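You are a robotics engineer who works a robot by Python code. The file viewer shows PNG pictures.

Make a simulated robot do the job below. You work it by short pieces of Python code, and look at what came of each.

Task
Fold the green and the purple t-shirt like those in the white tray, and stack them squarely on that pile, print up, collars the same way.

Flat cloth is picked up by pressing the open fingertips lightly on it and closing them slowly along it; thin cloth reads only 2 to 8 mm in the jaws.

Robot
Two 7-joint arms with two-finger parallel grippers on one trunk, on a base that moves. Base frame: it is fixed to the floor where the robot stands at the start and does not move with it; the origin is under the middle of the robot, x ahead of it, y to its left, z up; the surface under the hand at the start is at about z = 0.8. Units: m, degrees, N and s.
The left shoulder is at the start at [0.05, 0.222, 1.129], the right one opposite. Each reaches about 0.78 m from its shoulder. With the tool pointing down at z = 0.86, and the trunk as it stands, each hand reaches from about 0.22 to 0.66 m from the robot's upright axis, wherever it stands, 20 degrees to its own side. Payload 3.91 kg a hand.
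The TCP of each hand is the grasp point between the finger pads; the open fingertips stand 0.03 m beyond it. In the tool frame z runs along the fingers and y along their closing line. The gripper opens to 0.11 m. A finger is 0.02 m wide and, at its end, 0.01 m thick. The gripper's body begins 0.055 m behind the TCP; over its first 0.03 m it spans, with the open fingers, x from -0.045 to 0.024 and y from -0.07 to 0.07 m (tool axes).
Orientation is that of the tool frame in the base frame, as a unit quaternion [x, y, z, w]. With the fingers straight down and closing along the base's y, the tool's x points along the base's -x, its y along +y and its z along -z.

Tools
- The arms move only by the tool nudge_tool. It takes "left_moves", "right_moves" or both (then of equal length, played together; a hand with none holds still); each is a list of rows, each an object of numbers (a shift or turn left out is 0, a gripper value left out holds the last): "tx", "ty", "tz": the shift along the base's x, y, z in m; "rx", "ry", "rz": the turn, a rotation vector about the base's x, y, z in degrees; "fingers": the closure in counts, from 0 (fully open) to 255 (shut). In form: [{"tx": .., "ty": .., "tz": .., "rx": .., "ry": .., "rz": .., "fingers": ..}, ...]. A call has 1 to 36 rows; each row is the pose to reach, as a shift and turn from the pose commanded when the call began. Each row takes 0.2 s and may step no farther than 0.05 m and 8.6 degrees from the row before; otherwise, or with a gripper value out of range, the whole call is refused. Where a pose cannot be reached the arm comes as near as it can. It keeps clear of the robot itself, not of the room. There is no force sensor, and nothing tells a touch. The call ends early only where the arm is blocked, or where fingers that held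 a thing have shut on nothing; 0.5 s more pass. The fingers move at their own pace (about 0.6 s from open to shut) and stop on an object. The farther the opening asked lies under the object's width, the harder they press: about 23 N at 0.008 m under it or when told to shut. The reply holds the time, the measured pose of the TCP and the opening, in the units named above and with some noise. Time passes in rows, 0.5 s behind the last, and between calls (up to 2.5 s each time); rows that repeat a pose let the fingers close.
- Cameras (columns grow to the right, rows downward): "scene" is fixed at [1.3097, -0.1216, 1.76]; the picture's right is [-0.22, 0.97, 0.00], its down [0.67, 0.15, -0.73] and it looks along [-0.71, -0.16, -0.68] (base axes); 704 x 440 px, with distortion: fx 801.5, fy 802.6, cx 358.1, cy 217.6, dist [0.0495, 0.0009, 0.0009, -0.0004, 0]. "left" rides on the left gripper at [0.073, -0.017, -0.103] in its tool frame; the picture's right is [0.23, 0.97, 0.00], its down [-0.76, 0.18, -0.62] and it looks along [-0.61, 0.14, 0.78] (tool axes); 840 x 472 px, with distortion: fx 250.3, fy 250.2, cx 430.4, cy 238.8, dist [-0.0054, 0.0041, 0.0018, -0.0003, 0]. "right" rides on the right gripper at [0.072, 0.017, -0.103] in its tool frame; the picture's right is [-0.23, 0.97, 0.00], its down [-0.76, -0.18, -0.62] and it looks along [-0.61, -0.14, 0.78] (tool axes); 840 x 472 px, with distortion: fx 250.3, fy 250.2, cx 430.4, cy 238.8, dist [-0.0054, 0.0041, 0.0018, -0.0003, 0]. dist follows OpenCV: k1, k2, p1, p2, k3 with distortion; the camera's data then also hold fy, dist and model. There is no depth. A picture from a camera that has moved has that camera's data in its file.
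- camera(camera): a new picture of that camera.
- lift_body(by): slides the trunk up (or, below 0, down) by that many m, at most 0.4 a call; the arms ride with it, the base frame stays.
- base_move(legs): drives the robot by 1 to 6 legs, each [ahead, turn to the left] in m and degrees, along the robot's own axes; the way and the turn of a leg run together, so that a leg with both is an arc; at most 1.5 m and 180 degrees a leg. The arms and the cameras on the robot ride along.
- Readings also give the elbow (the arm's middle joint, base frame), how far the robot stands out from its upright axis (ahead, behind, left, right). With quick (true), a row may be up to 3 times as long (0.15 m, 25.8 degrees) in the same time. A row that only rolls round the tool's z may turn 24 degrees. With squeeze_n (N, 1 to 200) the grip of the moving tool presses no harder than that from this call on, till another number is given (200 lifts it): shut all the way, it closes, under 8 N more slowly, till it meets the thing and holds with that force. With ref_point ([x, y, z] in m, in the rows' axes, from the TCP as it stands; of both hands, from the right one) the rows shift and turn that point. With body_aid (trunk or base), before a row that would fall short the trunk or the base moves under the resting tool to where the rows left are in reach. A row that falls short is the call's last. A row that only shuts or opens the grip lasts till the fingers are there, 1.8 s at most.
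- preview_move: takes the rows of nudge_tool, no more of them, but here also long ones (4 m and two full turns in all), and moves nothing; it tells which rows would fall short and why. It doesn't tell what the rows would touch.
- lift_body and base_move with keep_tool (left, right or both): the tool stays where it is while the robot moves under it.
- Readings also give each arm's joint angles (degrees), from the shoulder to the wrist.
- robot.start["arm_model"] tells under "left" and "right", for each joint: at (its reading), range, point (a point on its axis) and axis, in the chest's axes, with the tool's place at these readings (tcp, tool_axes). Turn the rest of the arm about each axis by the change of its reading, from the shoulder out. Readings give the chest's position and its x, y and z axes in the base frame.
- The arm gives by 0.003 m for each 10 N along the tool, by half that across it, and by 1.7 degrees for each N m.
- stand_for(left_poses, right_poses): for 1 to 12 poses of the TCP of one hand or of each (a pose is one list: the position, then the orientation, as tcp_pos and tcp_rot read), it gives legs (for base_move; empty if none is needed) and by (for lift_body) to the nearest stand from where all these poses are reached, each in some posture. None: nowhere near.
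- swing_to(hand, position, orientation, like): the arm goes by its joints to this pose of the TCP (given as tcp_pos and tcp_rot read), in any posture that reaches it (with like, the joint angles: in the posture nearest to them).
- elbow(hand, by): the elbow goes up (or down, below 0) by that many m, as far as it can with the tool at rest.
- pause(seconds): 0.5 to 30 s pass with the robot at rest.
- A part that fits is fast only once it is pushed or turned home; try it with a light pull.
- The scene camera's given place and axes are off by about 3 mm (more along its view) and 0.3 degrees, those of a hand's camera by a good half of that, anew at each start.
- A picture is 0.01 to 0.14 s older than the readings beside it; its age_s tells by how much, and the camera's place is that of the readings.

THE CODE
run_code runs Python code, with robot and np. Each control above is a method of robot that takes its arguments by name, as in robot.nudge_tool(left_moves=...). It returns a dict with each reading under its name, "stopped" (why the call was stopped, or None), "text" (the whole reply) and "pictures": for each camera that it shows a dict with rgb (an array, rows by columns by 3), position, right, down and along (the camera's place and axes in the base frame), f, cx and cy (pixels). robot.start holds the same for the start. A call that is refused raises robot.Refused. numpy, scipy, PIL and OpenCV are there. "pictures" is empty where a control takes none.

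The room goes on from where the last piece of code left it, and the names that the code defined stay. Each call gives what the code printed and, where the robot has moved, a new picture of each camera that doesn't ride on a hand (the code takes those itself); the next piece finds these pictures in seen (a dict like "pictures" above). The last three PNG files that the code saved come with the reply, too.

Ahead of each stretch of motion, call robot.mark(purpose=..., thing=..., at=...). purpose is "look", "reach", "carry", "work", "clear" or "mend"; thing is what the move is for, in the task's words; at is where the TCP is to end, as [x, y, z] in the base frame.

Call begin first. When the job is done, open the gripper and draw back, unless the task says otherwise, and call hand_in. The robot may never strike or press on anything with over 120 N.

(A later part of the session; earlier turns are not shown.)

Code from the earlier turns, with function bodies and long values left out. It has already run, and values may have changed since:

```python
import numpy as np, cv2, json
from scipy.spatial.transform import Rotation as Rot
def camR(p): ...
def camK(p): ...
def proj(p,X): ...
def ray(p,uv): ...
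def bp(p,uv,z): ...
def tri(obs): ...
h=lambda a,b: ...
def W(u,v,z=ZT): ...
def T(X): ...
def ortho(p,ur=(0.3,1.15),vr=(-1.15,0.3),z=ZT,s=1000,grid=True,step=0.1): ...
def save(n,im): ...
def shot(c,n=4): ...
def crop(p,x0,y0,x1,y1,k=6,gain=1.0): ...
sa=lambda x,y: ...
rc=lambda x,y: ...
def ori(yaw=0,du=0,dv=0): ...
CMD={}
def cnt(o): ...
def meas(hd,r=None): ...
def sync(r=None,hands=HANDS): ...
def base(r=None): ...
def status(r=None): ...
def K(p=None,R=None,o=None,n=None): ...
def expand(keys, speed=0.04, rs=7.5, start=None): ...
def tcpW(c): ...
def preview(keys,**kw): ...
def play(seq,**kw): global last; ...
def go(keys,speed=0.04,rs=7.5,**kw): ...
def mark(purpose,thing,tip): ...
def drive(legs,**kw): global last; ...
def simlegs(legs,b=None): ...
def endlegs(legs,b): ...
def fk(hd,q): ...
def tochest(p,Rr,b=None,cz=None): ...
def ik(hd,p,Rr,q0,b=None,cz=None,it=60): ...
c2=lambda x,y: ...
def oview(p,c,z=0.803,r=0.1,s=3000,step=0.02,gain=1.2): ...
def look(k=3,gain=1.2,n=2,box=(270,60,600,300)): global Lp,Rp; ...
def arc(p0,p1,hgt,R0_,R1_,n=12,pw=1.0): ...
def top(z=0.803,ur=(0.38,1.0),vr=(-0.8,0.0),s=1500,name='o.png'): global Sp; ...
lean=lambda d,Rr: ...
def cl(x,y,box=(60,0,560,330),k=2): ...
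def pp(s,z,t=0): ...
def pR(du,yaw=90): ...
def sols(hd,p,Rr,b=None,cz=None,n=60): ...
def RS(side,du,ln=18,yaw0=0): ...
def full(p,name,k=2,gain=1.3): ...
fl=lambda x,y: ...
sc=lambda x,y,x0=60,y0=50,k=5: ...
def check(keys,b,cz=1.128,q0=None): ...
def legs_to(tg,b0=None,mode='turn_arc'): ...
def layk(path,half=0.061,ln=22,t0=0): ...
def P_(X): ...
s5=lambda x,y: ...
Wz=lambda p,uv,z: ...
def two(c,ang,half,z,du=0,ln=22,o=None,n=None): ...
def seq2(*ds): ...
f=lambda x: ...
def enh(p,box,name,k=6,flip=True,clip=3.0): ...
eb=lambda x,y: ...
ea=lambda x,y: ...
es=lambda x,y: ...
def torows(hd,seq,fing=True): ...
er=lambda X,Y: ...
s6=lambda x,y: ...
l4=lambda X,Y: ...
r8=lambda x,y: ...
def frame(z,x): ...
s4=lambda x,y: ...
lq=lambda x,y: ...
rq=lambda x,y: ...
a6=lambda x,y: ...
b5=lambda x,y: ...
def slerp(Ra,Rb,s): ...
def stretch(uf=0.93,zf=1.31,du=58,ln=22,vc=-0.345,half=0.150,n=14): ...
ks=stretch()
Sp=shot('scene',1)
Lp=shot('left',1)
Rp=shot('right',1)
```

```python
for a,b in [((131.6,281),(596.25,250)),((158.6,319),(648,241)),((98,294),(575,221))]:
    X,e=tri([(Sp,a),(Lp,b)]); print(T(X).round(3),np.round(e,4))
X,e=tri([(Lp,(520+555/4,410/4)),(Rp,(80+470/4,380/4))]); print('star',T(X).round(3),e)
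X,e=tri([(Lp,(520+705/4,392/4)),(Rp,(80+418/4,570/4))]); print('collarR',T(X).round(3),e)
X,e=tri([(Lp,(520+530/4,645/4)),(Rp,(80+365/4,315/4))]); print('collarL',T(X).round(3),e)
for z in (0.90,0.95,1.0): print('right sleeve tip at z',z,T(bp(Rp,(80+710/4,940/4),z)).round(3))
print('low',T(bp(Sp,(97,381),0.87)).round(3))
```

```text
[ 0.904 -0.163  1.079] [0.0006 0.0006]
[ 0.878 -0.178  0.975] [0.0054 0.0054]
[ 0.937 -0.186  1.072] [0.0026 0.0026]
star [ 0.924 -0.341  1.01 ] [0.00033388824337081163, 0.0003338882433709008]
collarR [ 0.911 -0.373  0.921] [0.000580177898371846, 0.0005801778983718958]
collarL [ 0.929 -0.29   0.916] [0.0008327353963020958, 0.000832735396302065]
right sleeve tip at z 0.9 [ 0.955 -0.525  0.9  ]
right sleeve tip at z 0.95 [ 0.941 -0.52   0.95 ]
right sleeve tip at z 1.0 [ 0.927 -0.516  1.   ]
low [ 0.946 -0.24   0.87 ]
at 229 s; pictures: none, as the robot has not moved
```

```python
def hemk(path,half=0.151,ln=22):
    return {hd:[K((u,v+half*sg,z),RS(hd,t,ln)) for u,v,z,t in path] for hd,sg in (('left',1),('right',-1))}
path=[(0.95,-0.30,1.28,60),(0.945,-0.285,1.235,58),(0.885,-0.305,1.175,54),(0.81,-0.335,1.105,50),(0.725,-0.345,1.025,46),(0.635,-0.345,0.935,42),(0.555,-0.345,0.862,38),(0.505,-0.345,0.829,35),(0.472,-0.345,0.819,35)]
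ks=hemk(path)
print(check(ks,base(),1.126)); r=preview(ks)
```

```text
{'left': (np.float64(0.0546), array([48., 40., 32.,  2.,  2., 59., 77.]), np.float64(0.98)), 'right': (np.float64(0.057), array([40., 34., 72.,  2.,  2., 47., 90.]), np.float64(0.99))}
rows 23 | left hand would fall short: row 19, 20, 21, 22, 23 (row 19: joint 4 at its end (1 is at the shoulder); short by 0.017 m and 1.0 degrees; the last pose is in reach with the trunk moved by 0.1 m; with body_aid the robot looks for a place from which the rows are in reach)
right hand would fall short: row 19, 20, 21, 22, 23 (row 19: joint 4 at its end (1 is at the shoulder); short by 0.029 m and 1.0 degrees; the last pose is in reach with the trunk moved by 0.1 m; with body_aid the robot looks for a place from which the rows are in reach)
at 230 s; pictures: scene
```

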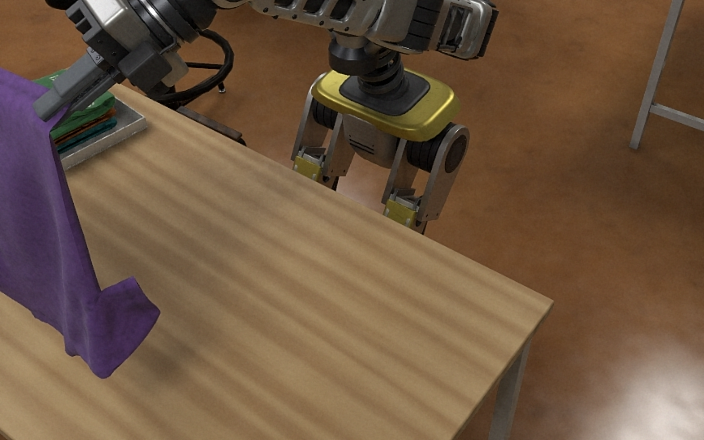

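```python
for e in (15,8,0,-5):
    path=[(0.95,-0.30,1.28,60),(0.945,-0.285,1.235,58),(0.885,-0.305,1.175,54),(0.81,-0.335,1.105,50),(0.725,-0.345,1.025,43),(0.635,-0.345,0.935,33),(0.555,-0.345,0.862,20+e/3),(0.505,-0.345,0.827,8+e/1.5),(0.472,-0.345,0.814,e)]
    ks=hemk(path)
    print(e,check(ks,base(),1.126)); r=preview(ks)
```

```text
15 {'left': (np.float64(0.0259), array([54., 40., 28.,  2., 34., 55., 77.]), np.float64(1.03)), 'right': (np.float64(0.0299), array([63., 34., 65.,  2., 37., 47., 90.]), np.float64(1.06))}
rows 24 | left hand would fall short: row 23, 24 (row 23: joint 4 at its end (1 is at the shoulder); short by 0.027 m and 3.0 degrees; the last pose is in reach with the trunk moved by 0.05 m; with body_aid the robot looks for a place from which the rows are in reach)
right hand would fall short: row 22, 23, 24 (row 22: joint 4 at its end (1 is at the shoulder); short by 0.016 m and 2.0 degrees; the last pose is in reach with the trunk moved by 0.05 m; with body_aid the robot looks for a place from which the rows are in reach)
8 {'left': (np.float64(0.0095), array([54., 40., 26.,  2., 39., 59., 77.]), np.float64(1.09)), 'right': (np.float64(0.0137), array([63., 34., 68.,  2., 41., 47., 90.]), np.float64(1.06))}
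rows 24 | right hand would fall short: row 24 (row 24: joint 4 at its end (1 is at the shoulder); short by 0.023 m and 3.0 degrees; the last pose is in reach with the trunk moved by 0.05 m; with body_aid the robot looks for a place from which the rows are in reach)
0 {'left': (np.float64(0.0002), array([54., 40., 21.,  5., 45., 59., 77.]), np.float64(1.13)), 'right': (np.float64(0.0001), array([63., 34., 75.,  3., 45., 47., 90.]), np.float64(1.05))}
rows 25 | every row is in reach
-5 {'left': (np.float64(0.0002), array([54., 40., 21.,  6., 48., 59., 77.]), np.float64(1.13)), 'right': (np.float64(0.0001), array([63., 34., 75.,  4., 47., 47., 90.]), np.float64(1.05))}
rows 25 | every row is in reach
at 230 s; pictures: scene
```

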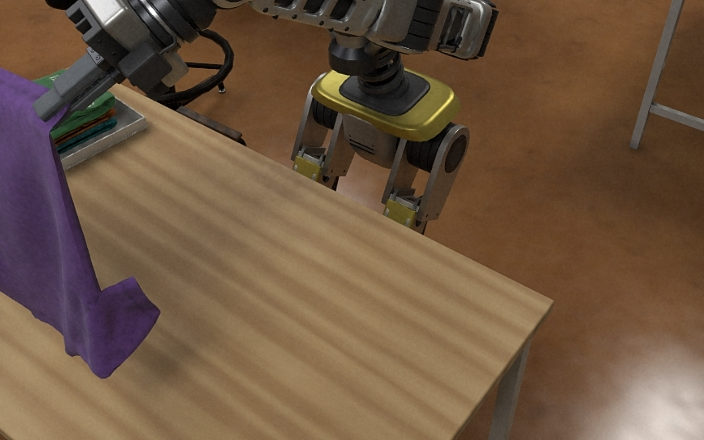

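```python
path=[(0.95,-0.30,1.28,60),(0.945,-0.285,1.235,58),(0.885,-0.305,1.175,54),(0.81,-0.335,1.105,50),(0.725,-0.345,1.025,43),(0.635,-0.345,0.935,33),(0.555,-0.345,0.862,20),(0.505,-0.345,0.829,8),(0.476,-0.345,0.818,0)]
ks=hemk(path)
mark('carry','purple t-shirt (lay it flat, face down)',ks['right'][-1]['p'])
go(ks)
top(ur=(0.38,1.02),vr=(-0.7,0.0)); Lp=shot('left',2); Rp=shot('right',2); full(Lp,'l.png'); full(Rp,'r.png')
```

```text
t 235.6 stopped None base [ 0.209 -0.343  0.736] chest z 1.1274
left tip [ 0.4754 -0.1942  0.8188] err mm [-0.6 -0.2  0.8] ang 0.2 open 0.0027 elbow [0.39 0.14 1.13] q [95.4, 64.9, -123.9, 139.1, -104.8, 48.5, -16.8]
right tip [ 0.4756 -0.4958  0.8179] err mm [-0.4  0.2 -0.1] ang 0.2 open 0.0028 elbow [ 0.35 -0.84  1.05] q [46.3, 70.6, -71.2, 140.0, -107.8, 65.6, -23.2]
at 236 s; pictures: scene, o.png, l.png, r.png
```

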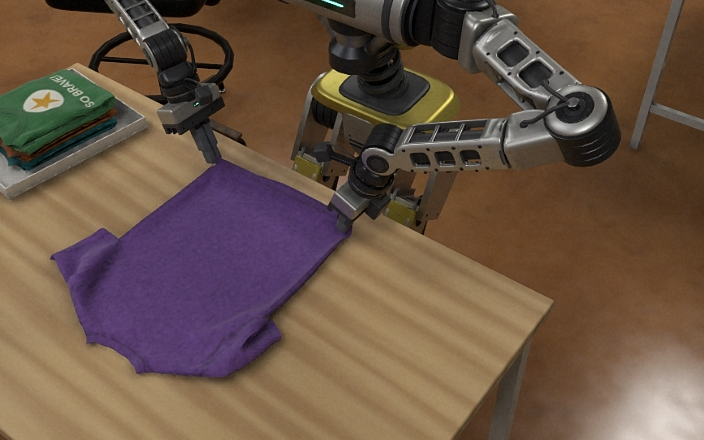

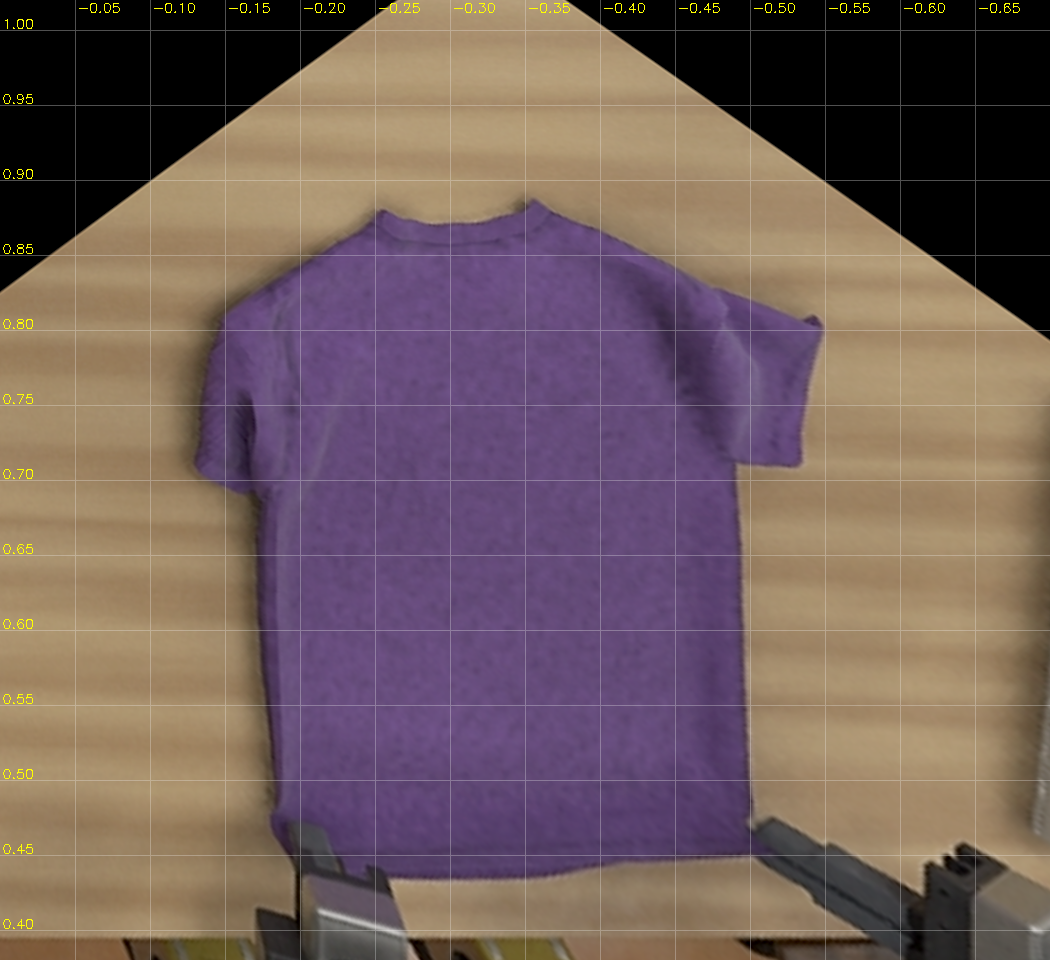

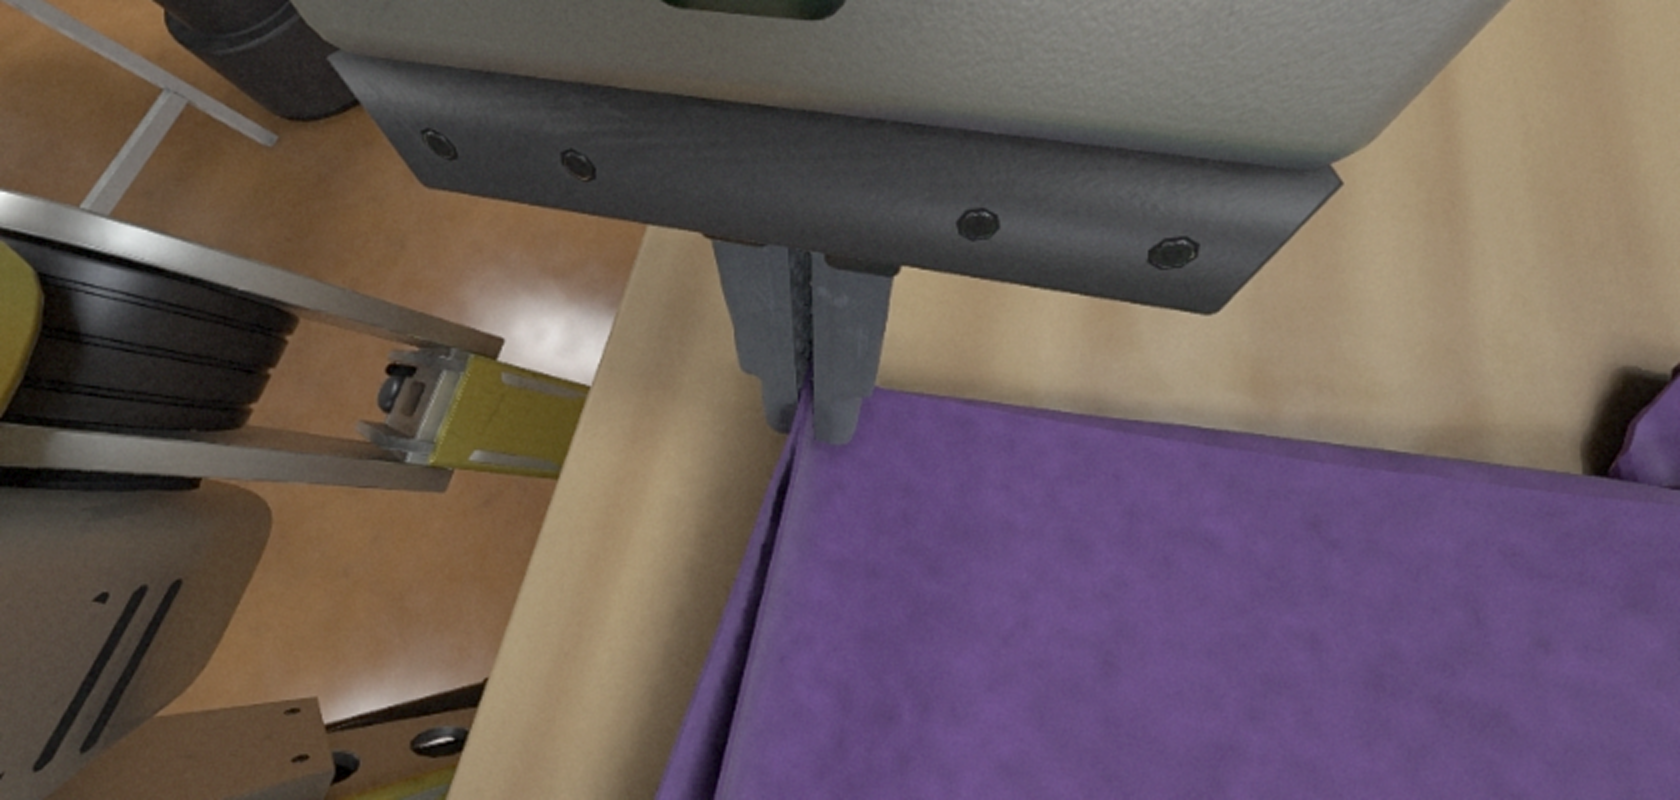

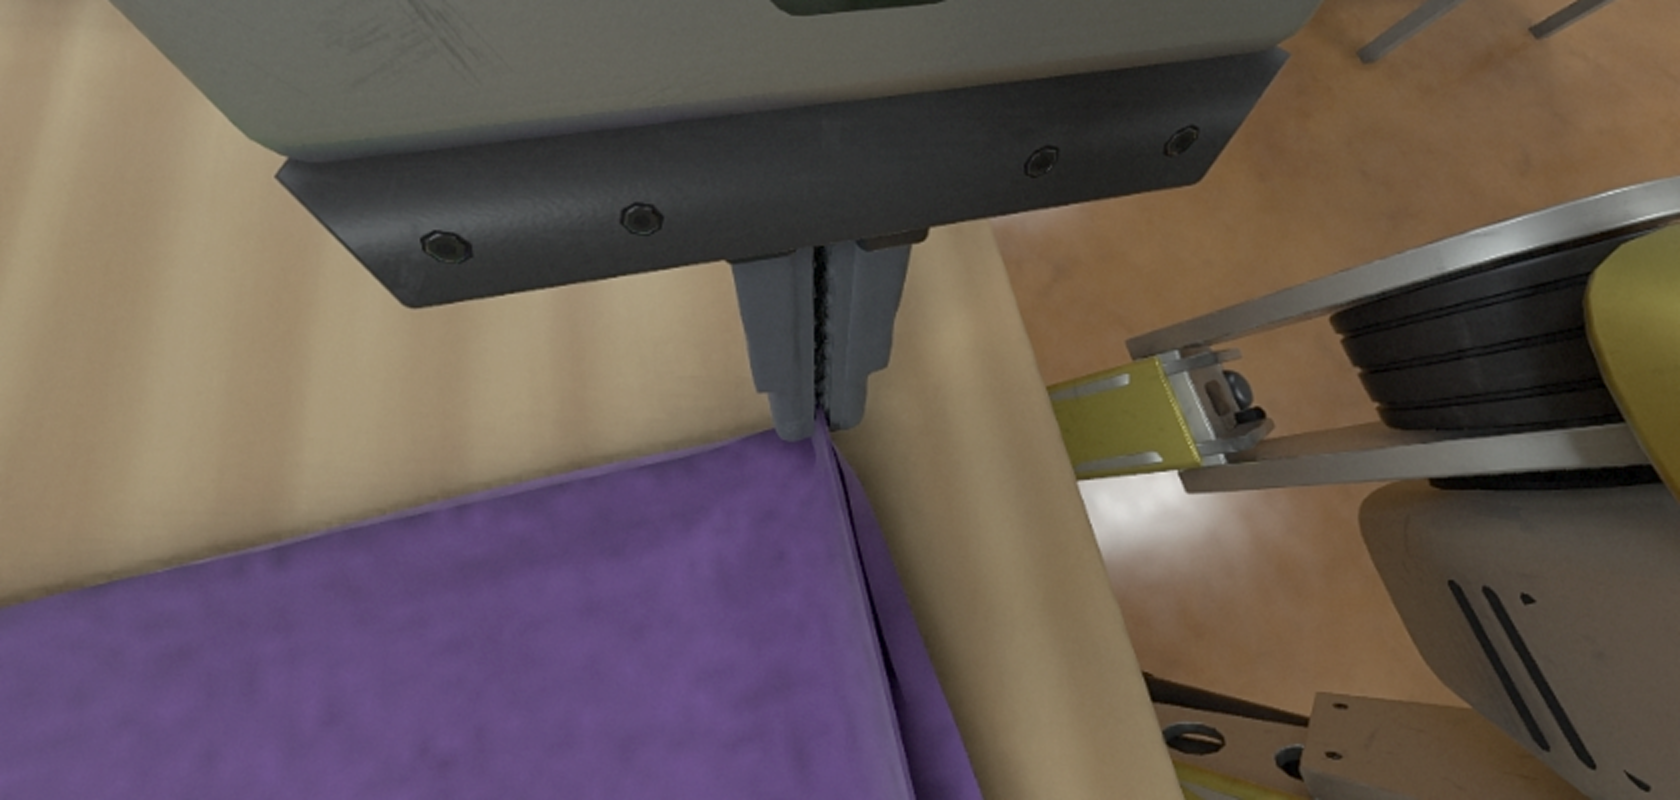

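```python
vl,vr_=-0.194,-0.496
ks={'left':[K((0.466,vl,0.815),RS('left',-5,20),0.028,2),K((0.436,vl,0.813),RS('left',-16,16),0.028,2),K((0.45,vl+0.005,0.86),RS('left',-14,10),0.034),K((0.58,-0.16,0.93),ori(yaw=45,dv=-5),0.036),K((0.69,-0.12,0.93),ori(yaw=0),0.036)],
    'right':[K((0.466,vr_,0.815),RS('right',-5,20),0.028,2),K((0.440,vr_,0.813),RS('right',-16,16),0.028,2),K((0.455,vr_-0.005,0.86),RS('right',-14,10),0.034),K((0.58,-0.515,0.93),ori(yaw=-45,dv=5),0.036),K((0.70,-0.53,0.93),ori(yaw=0),0.036)]}
r=preview(ks)
if 'every row' in r['text']:
    mark('clear','purple t-shirt (let go of the hem, on to the sleeves)',ks['left'][-1]['p'])
    go(ks,rs=8.3)
    top(ur=(0.38,1.02),vr=(-0.7,0.0)); Lp=shot('left',3); Rp=shot('right',3); full(Lp,'l.png'); full(Rp,'r.png')
```

```text
rows 20 | every row is in reach
t 239.9 stopped None base [ 0.209 -0.343  0.736] chest z 1.1263
left tip [ 0.6891 -0.1201  0.93  ] err mm [-0.9 -0.1  0. ] ang 0.3 open 0.034 elbow [0.48 0.07 1.19] q [106.6, 43.1, -109.1, 92.5, -77.9, 81.9, -134.2]
right tip [ 0.7001 -0.5298  0.9302] err mm [0.1 0.2 0.2] ang 0.2 open 0.0368 elbow [ 0.51 -0.73  1.09] q [79.1, 38.7, -69.8, 90.6, -98.4, 103.2, -130.0]
at 240 s; pictures: scene, o.png, l.png, r.png
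```

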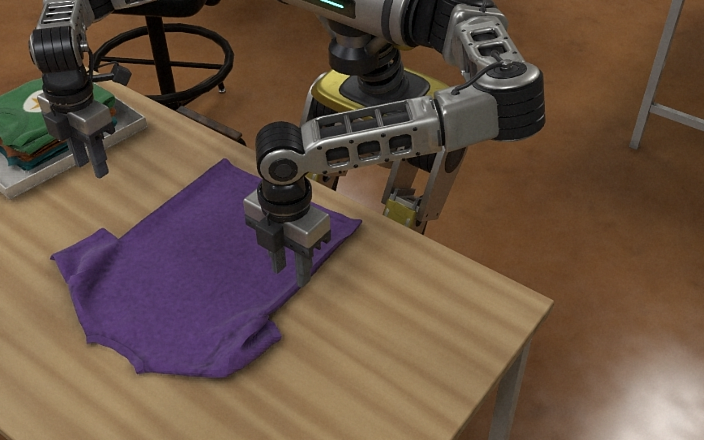

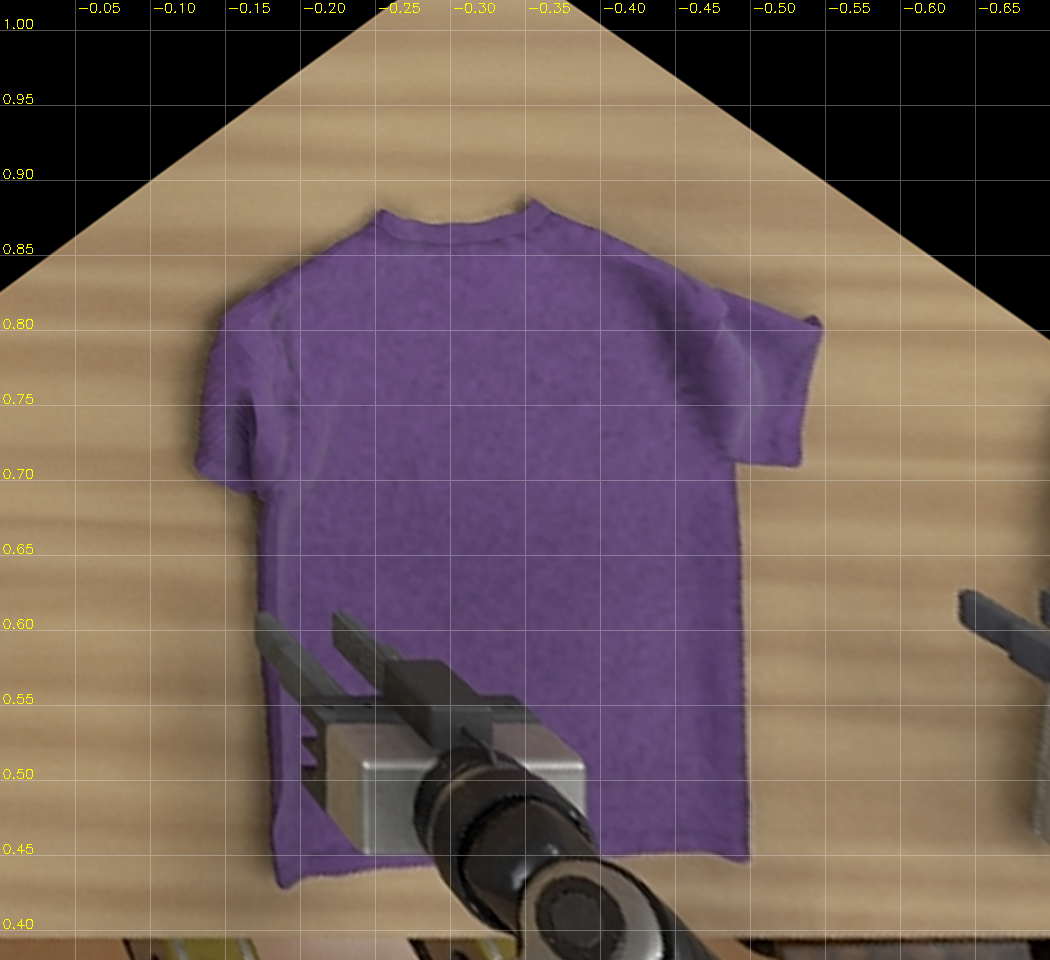

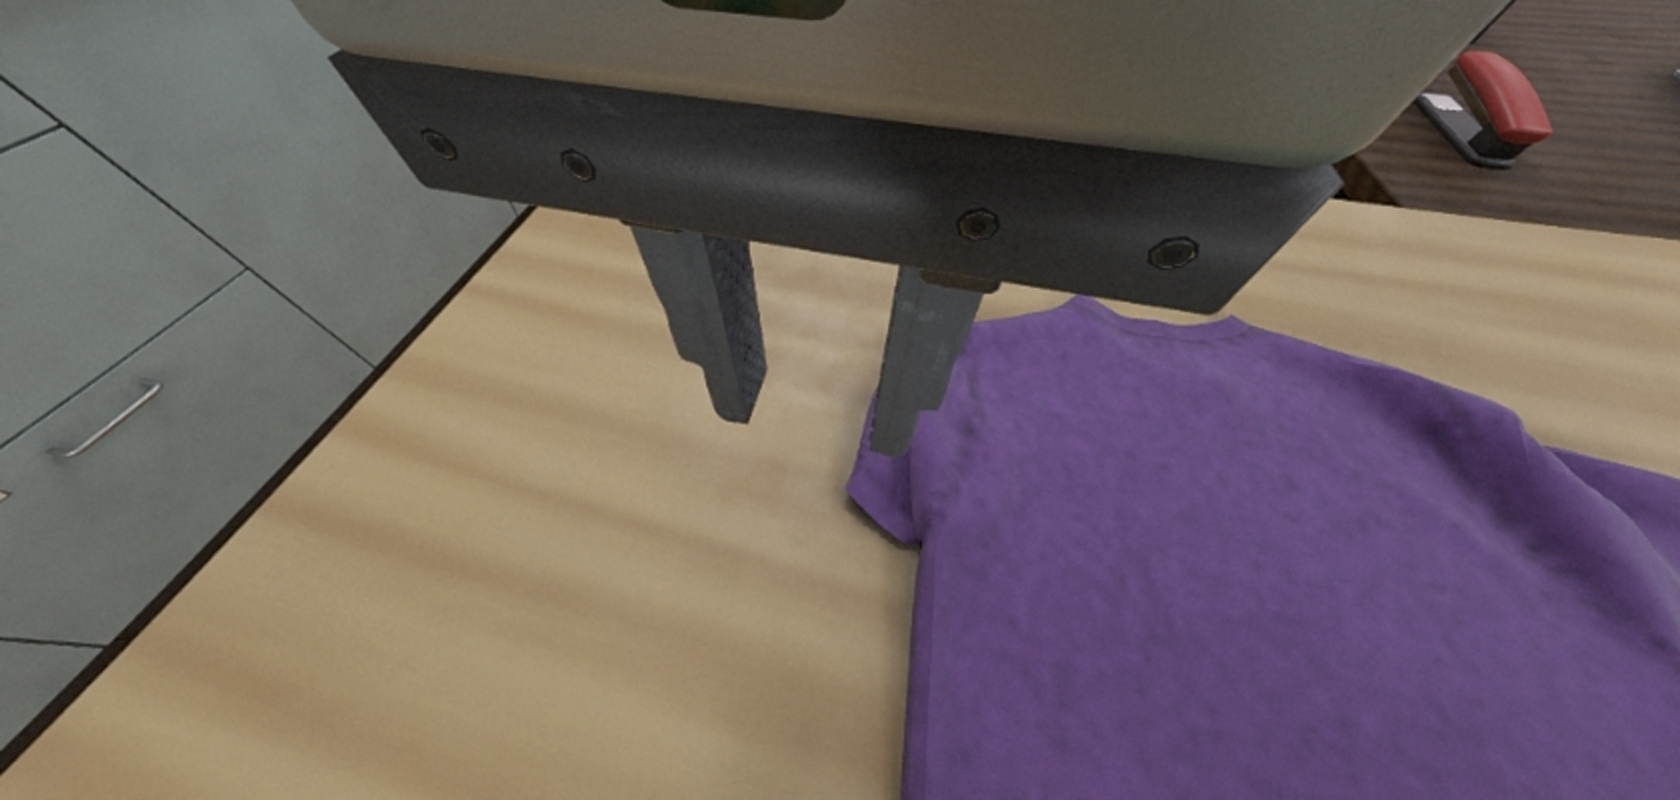

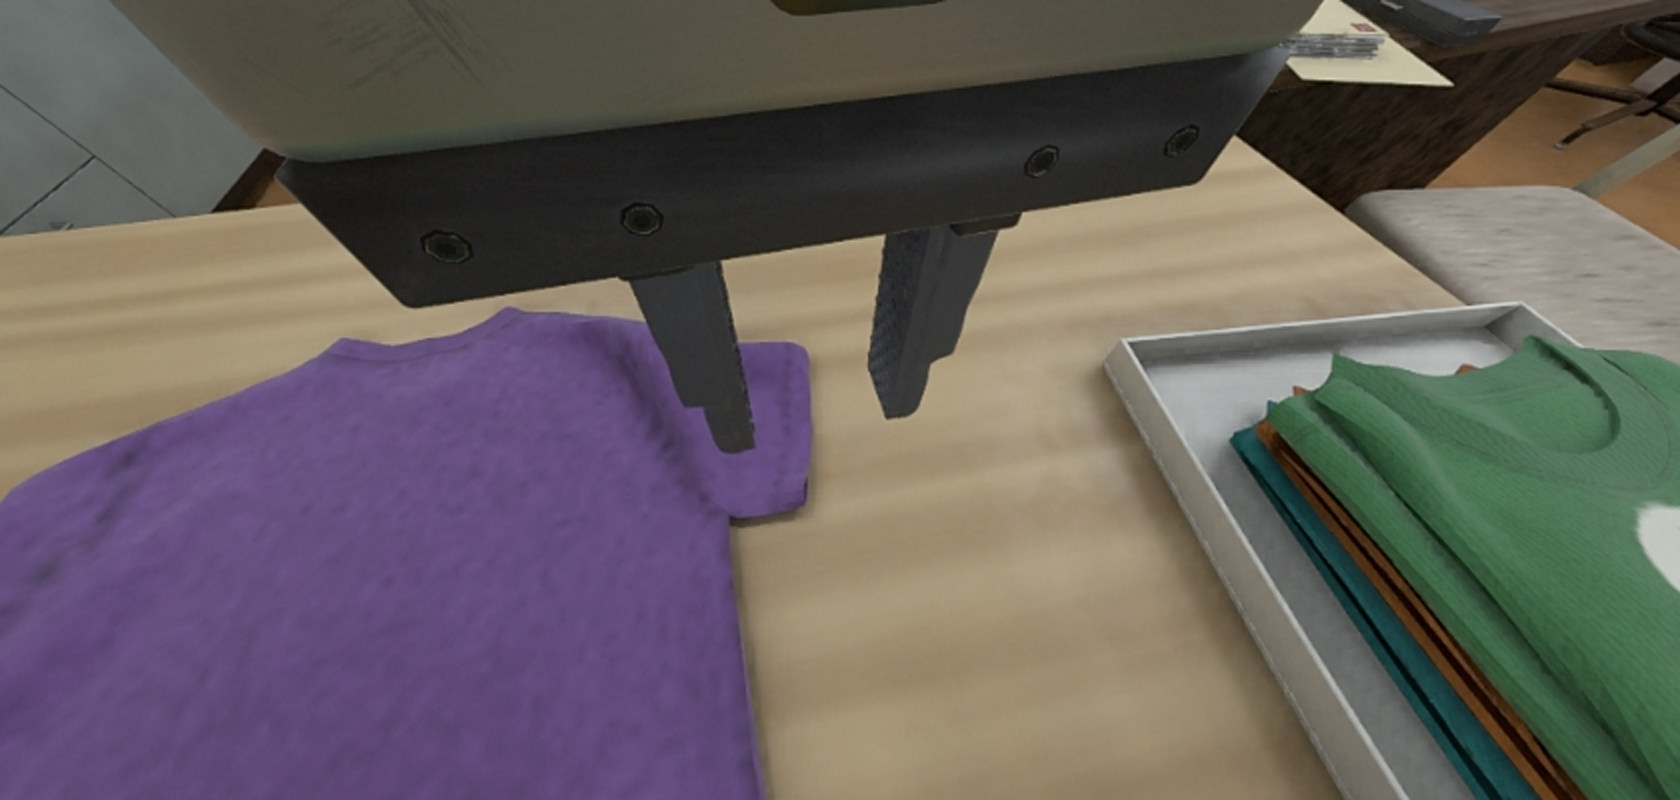

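```python
Sp=shot('scene',6)
enh(Sp,(180,280,310,395),'a.png',9,flip=True,clip=3)
enh(Lp,(300,100,460,260),'b.png',7,flip=True,clip=3)
save('c.png',np.hstack([oview(Lp,(0.76,-0.15),0.81,0.1),oview(Sp,(0.76,-0.15),0.81,0.1)]))
```

```text
at 240 s; pictures: a.png, b.png, c.png
```

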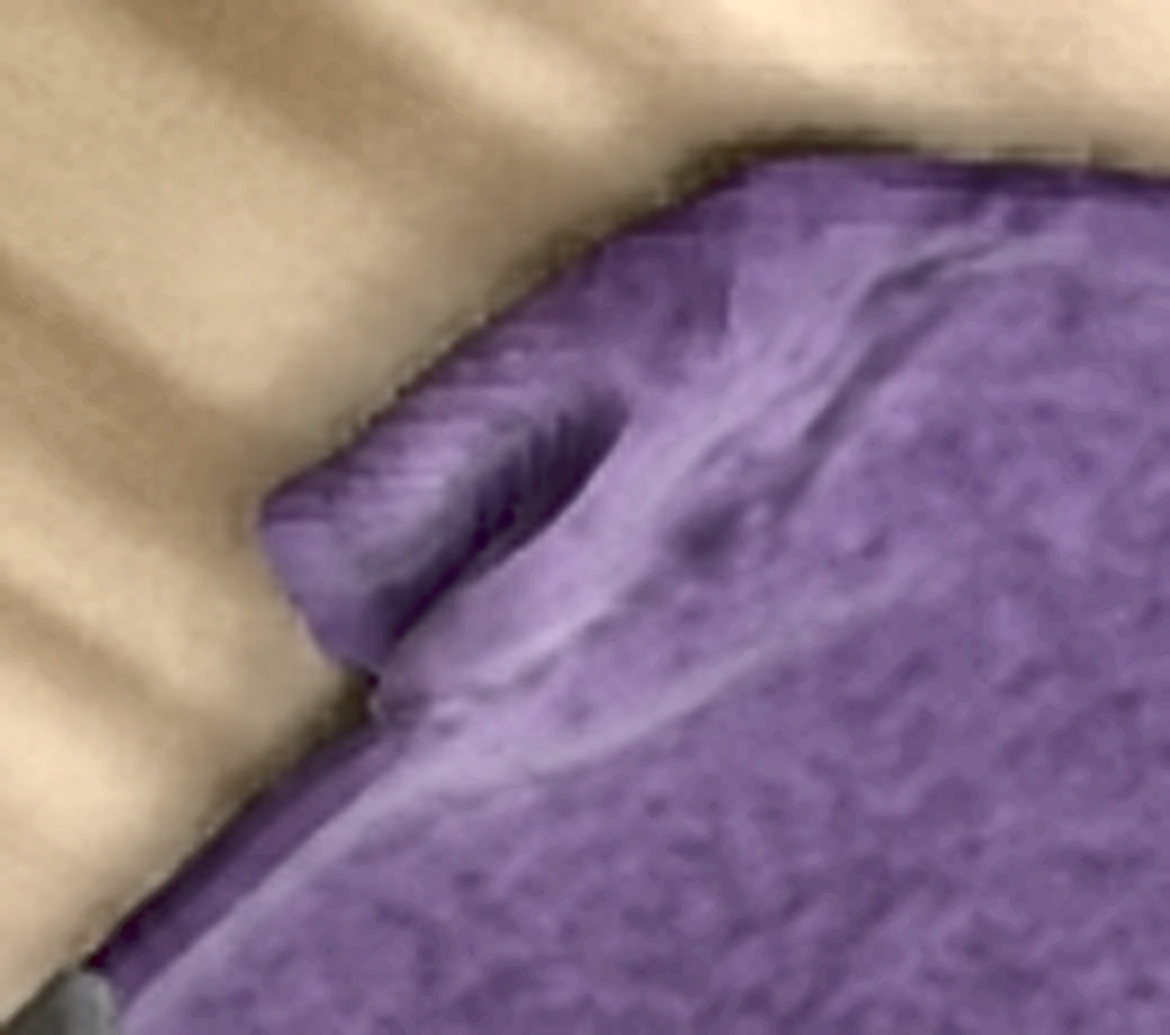

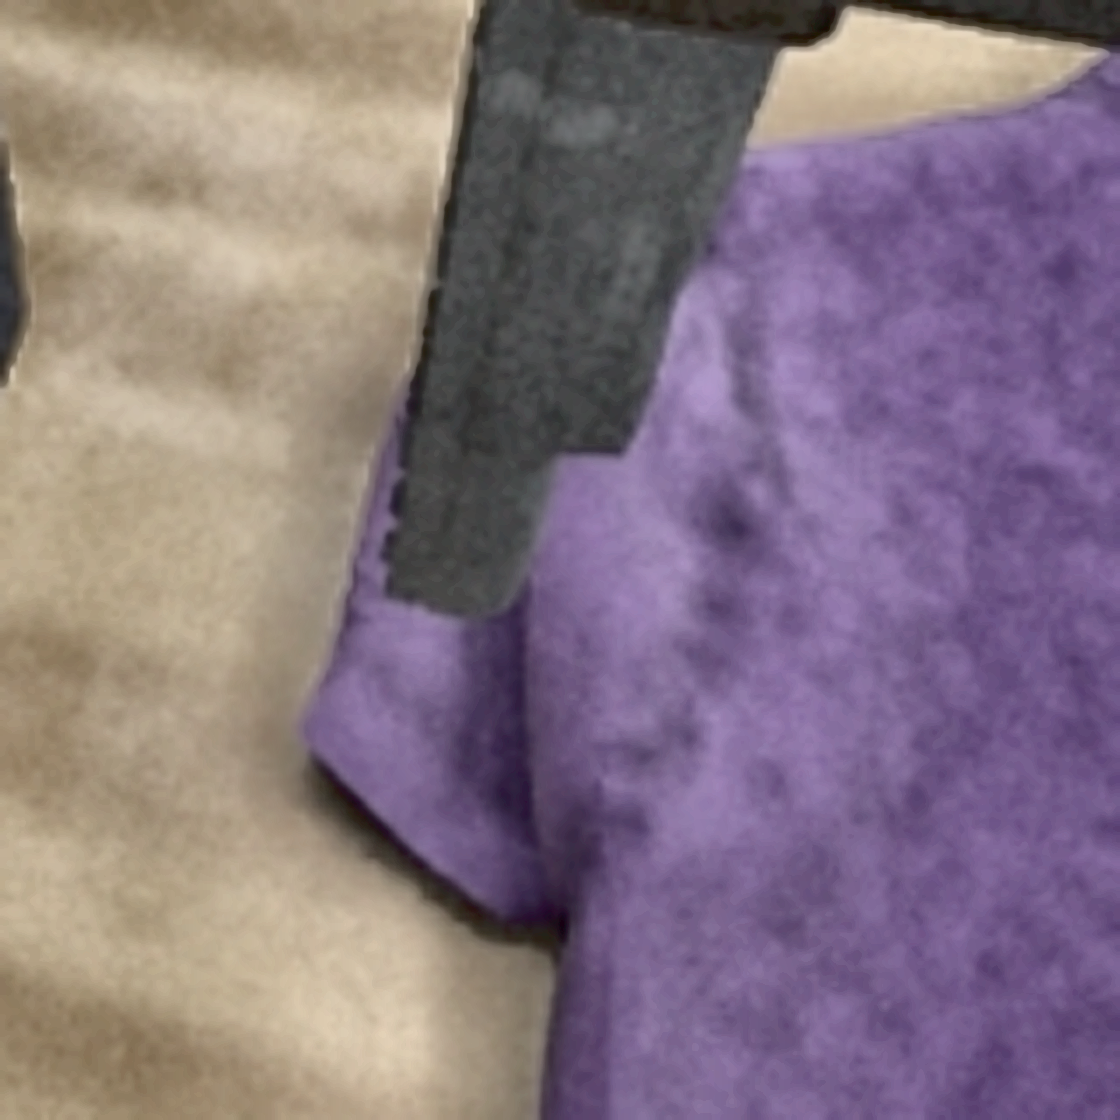

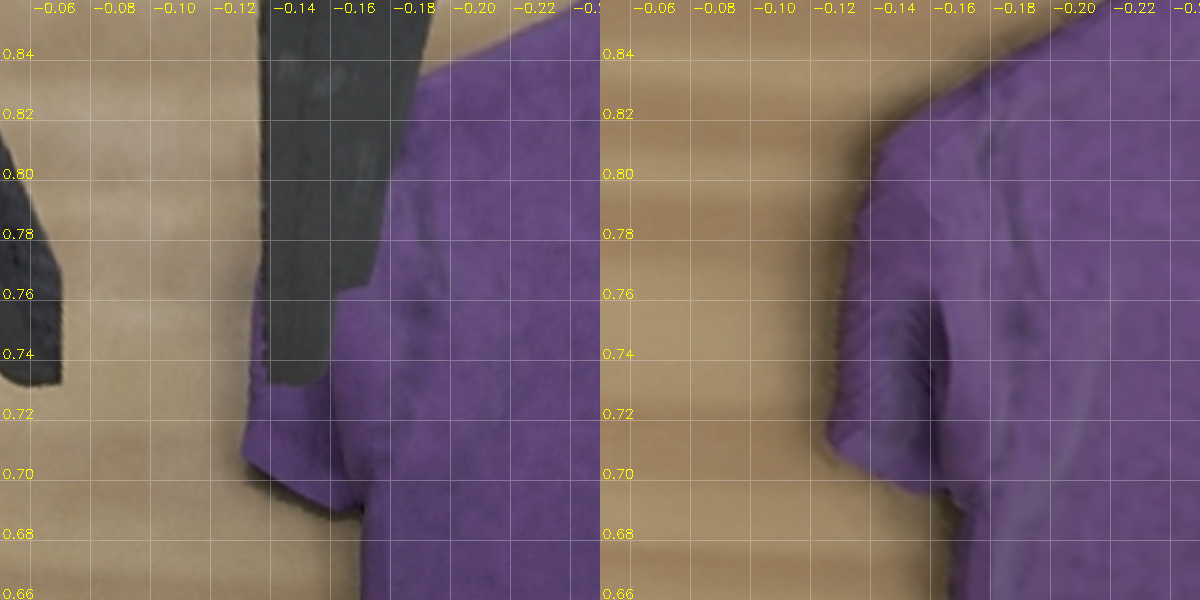

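```python
save('c.png',np.hstack([oview(Rp,(0.77,-0.50),0.805,0.1),oview(Sp,(0.77,-0.50),0.805,0.1)]))
save('d.png',np.hstack([ortho(Lp,(0.40,0.92),(-0.62,-0.04),0.805,1400,step=0.05),ortho(Rp,(0.40,0.92),(-0.62,-0.04),0.805,1400,step=0.05)]))
```

```text
at 240 s; pictures: c.png, d.png
```

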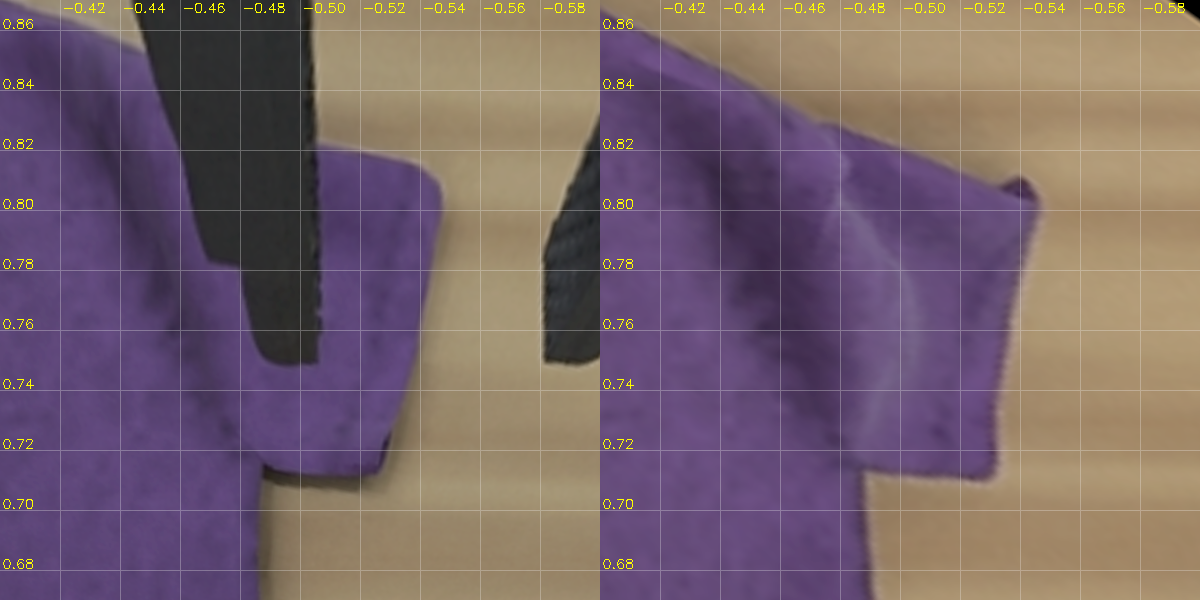

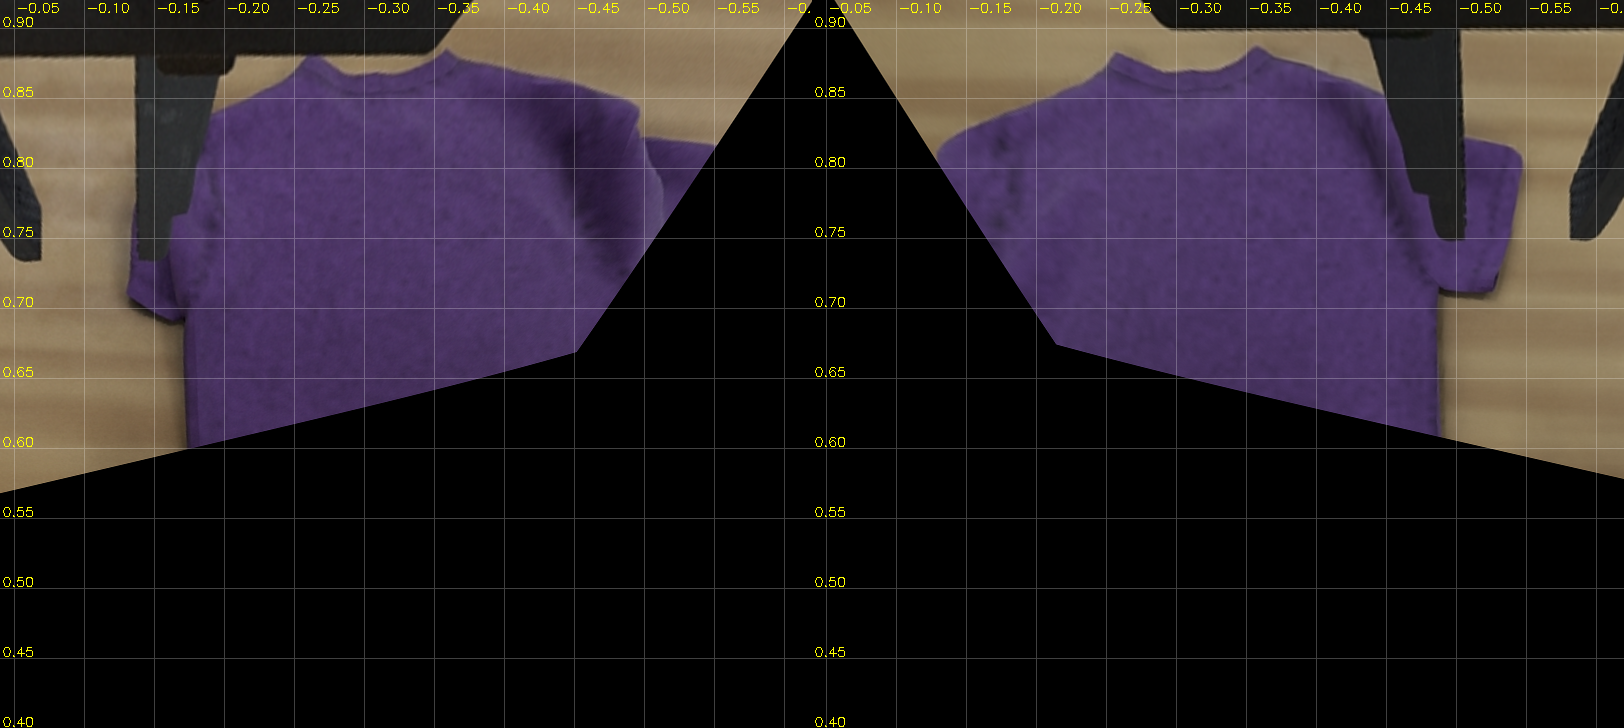

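```python
def pinch(c,R,n_in,o=0.034,z=0.8005,sh=0.011,via=None):
    c=np.array([c[0],c[1],z]); n=np.array([n_in[0],n_in[1],0.]); n/=np.linalg.norm(n)
    return [K(c+[0,0,0.035],R,o),K(c+[0,0,0.008],R,o,1),K(c,R,o,2),K(c+n*sh,R,0.010,6),K(c+n*(sh+0.002),R,0.0,2),K(n=1)]
RLs=ori(yaw=112); RRs=ori(yaw=-11)
ks={'left':pinch((0.8155,-0.197),RLs,(-0.927,-0.375)),'right':pinch((0.785,-0.5215),RRs,(0.19,0.98))}
r=preview(ks,rs=8.3)
if 'every row' in r['text']:
    mark('reach','purple t-shirt (left shoulder and right sleeve)',ks['left'][-2]['p'])
    go(ks,rs=8.3); look(); top(ur=(0.38,1.02),vr=(-0.7,0.0))
```

```text
rows 26 | every row is in reach
t 245.6 stopped None base [ 0.209 -0.343  0.736] chest z 1.1258
left tip [ 0.8038 -0.2018  0.8028] err mm [0.4 0.1 2.3] ang 0.3 open 0.0029 elbow [ 0.55 -0.09  1.1 ] q [87.2, 9.6, -113.2, 41.1, -73.7, 72.3, -39.2]
right tip [ 0.7878 -0.509   0.8028] err mm [ 0.3 -0.2  2.3] ang 0.4 open 0.0045 elbow [ 0.54 -0.65  1.04] q [72.5, 21.1, -75.9, 55.0, -107.6, 86.4, -136.1]
at 246 s; pictures: scene, lr.png, o.png
```

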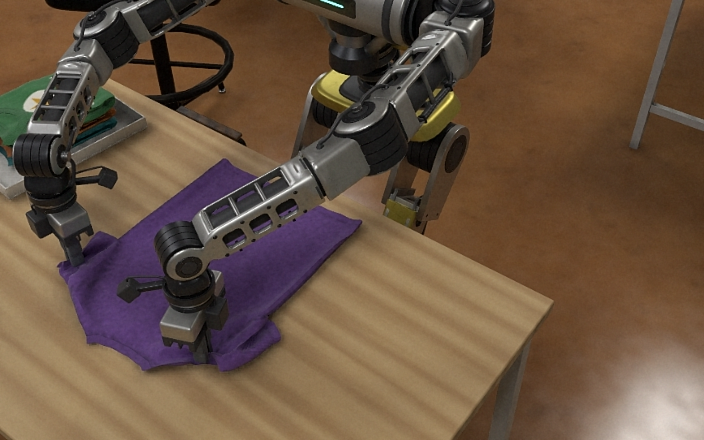

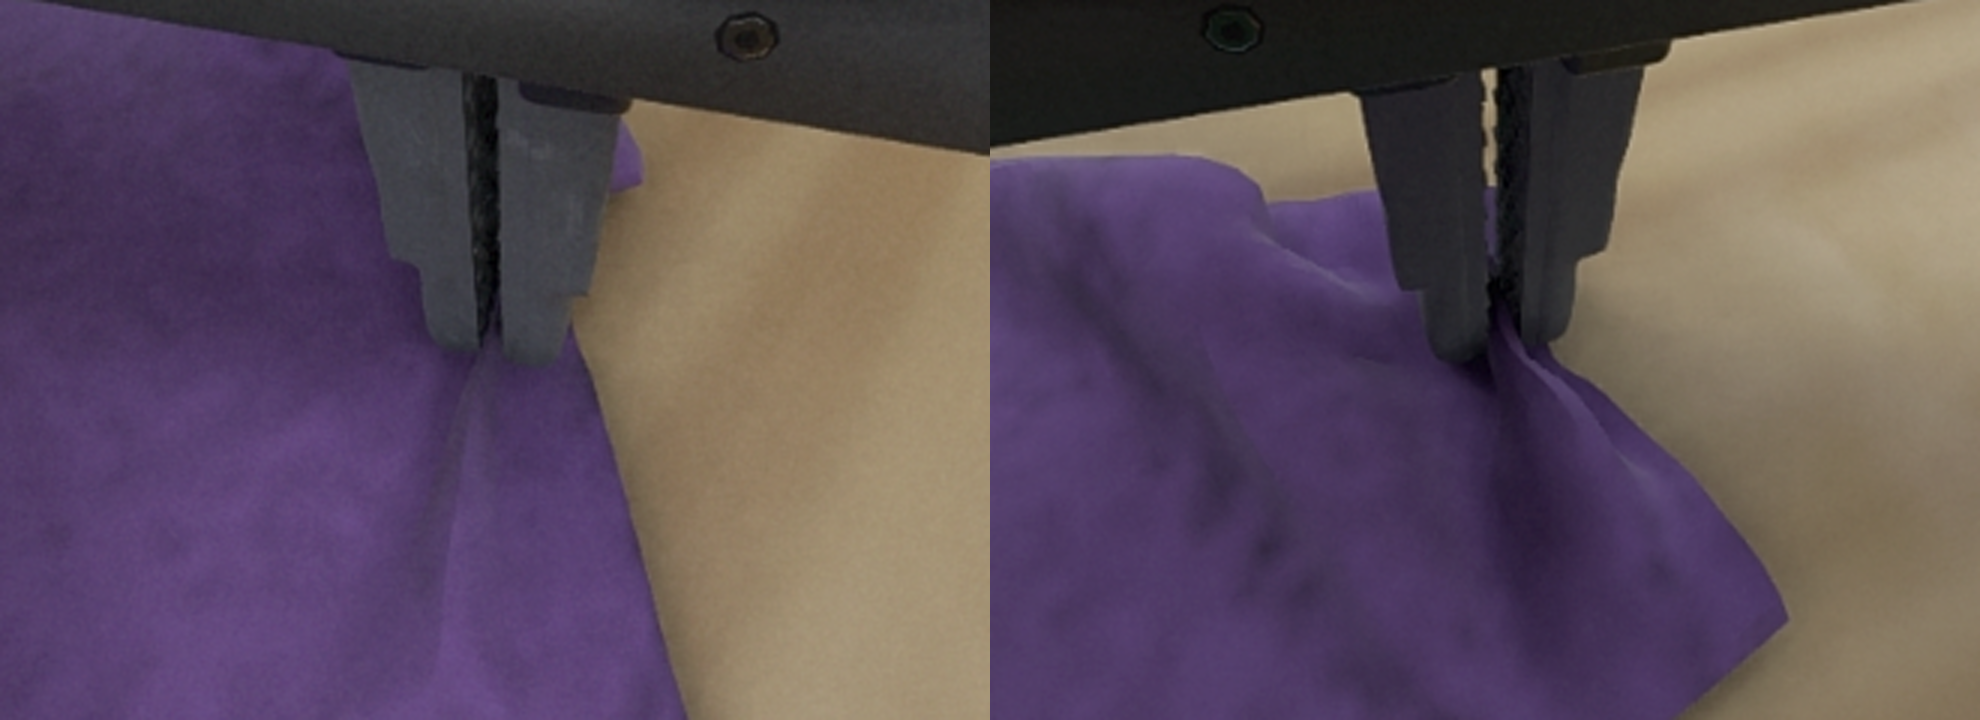

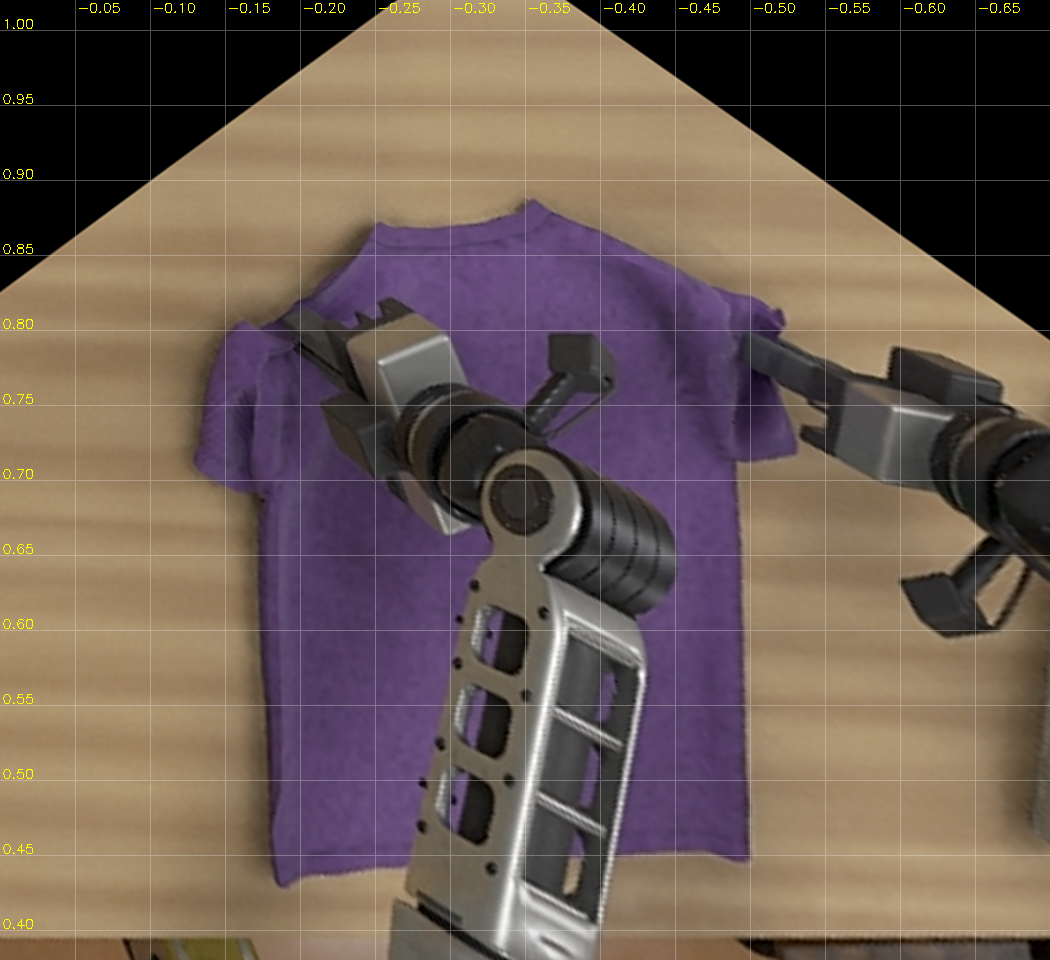

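```python
ks={'left':[K((0.801,-0.204,0.825),ori(yaw=112,dv=5)),K((0.790,-0.213,0.885),ori(yaw=108,du=8,dv=28),n=3)],
    'right':[K((0.784,-0.515,0.815),ori(yaw=-14,dv=-4)),K((0.774,-0.536,0.822),ori(yaw=-24,dv=-14))]}
r=preview(ks)
if 'every row' in r['text']:
    mark('work','purple t-shirt (free the tucked sleeve)',ks['left'][-1]['p'])
    go(ks); Sp=shot('scene',3); Lp=shot('left',2); Rp=shot('right',2); save('s.png',crop(Sp,0,140,400,420,3,1.3)); full(Lp,'l.png'); full(Rp,'r.png')
```

```text
rows 5 | every row is in reach
t 247.4 stopped None base [ 0.209 -0.343  0.736] chest z 1.1273
left tip [ 0.7898 -0.213   0.8852] err mm [-0.2 -0.   0.2] ang 0.2 open 0.0029 elbow [ 0.55 -0.14  1.17] q [100.2, -1.5, -126.1, 52.0, -83.4, 84.7, -22.6]
right tip [ 0.7744 -0.5358  0.8221] err mm [0.4 0.2 0.1] ang 0.2 open 0.0043 elbow [ 0.54 -0.65  1.06] q [75.5, 21.0, -81.2, 60.3, -114.4, 95.2, -116.6]
at 248 s; pictures: scene, s.png, l.png, r.png
```

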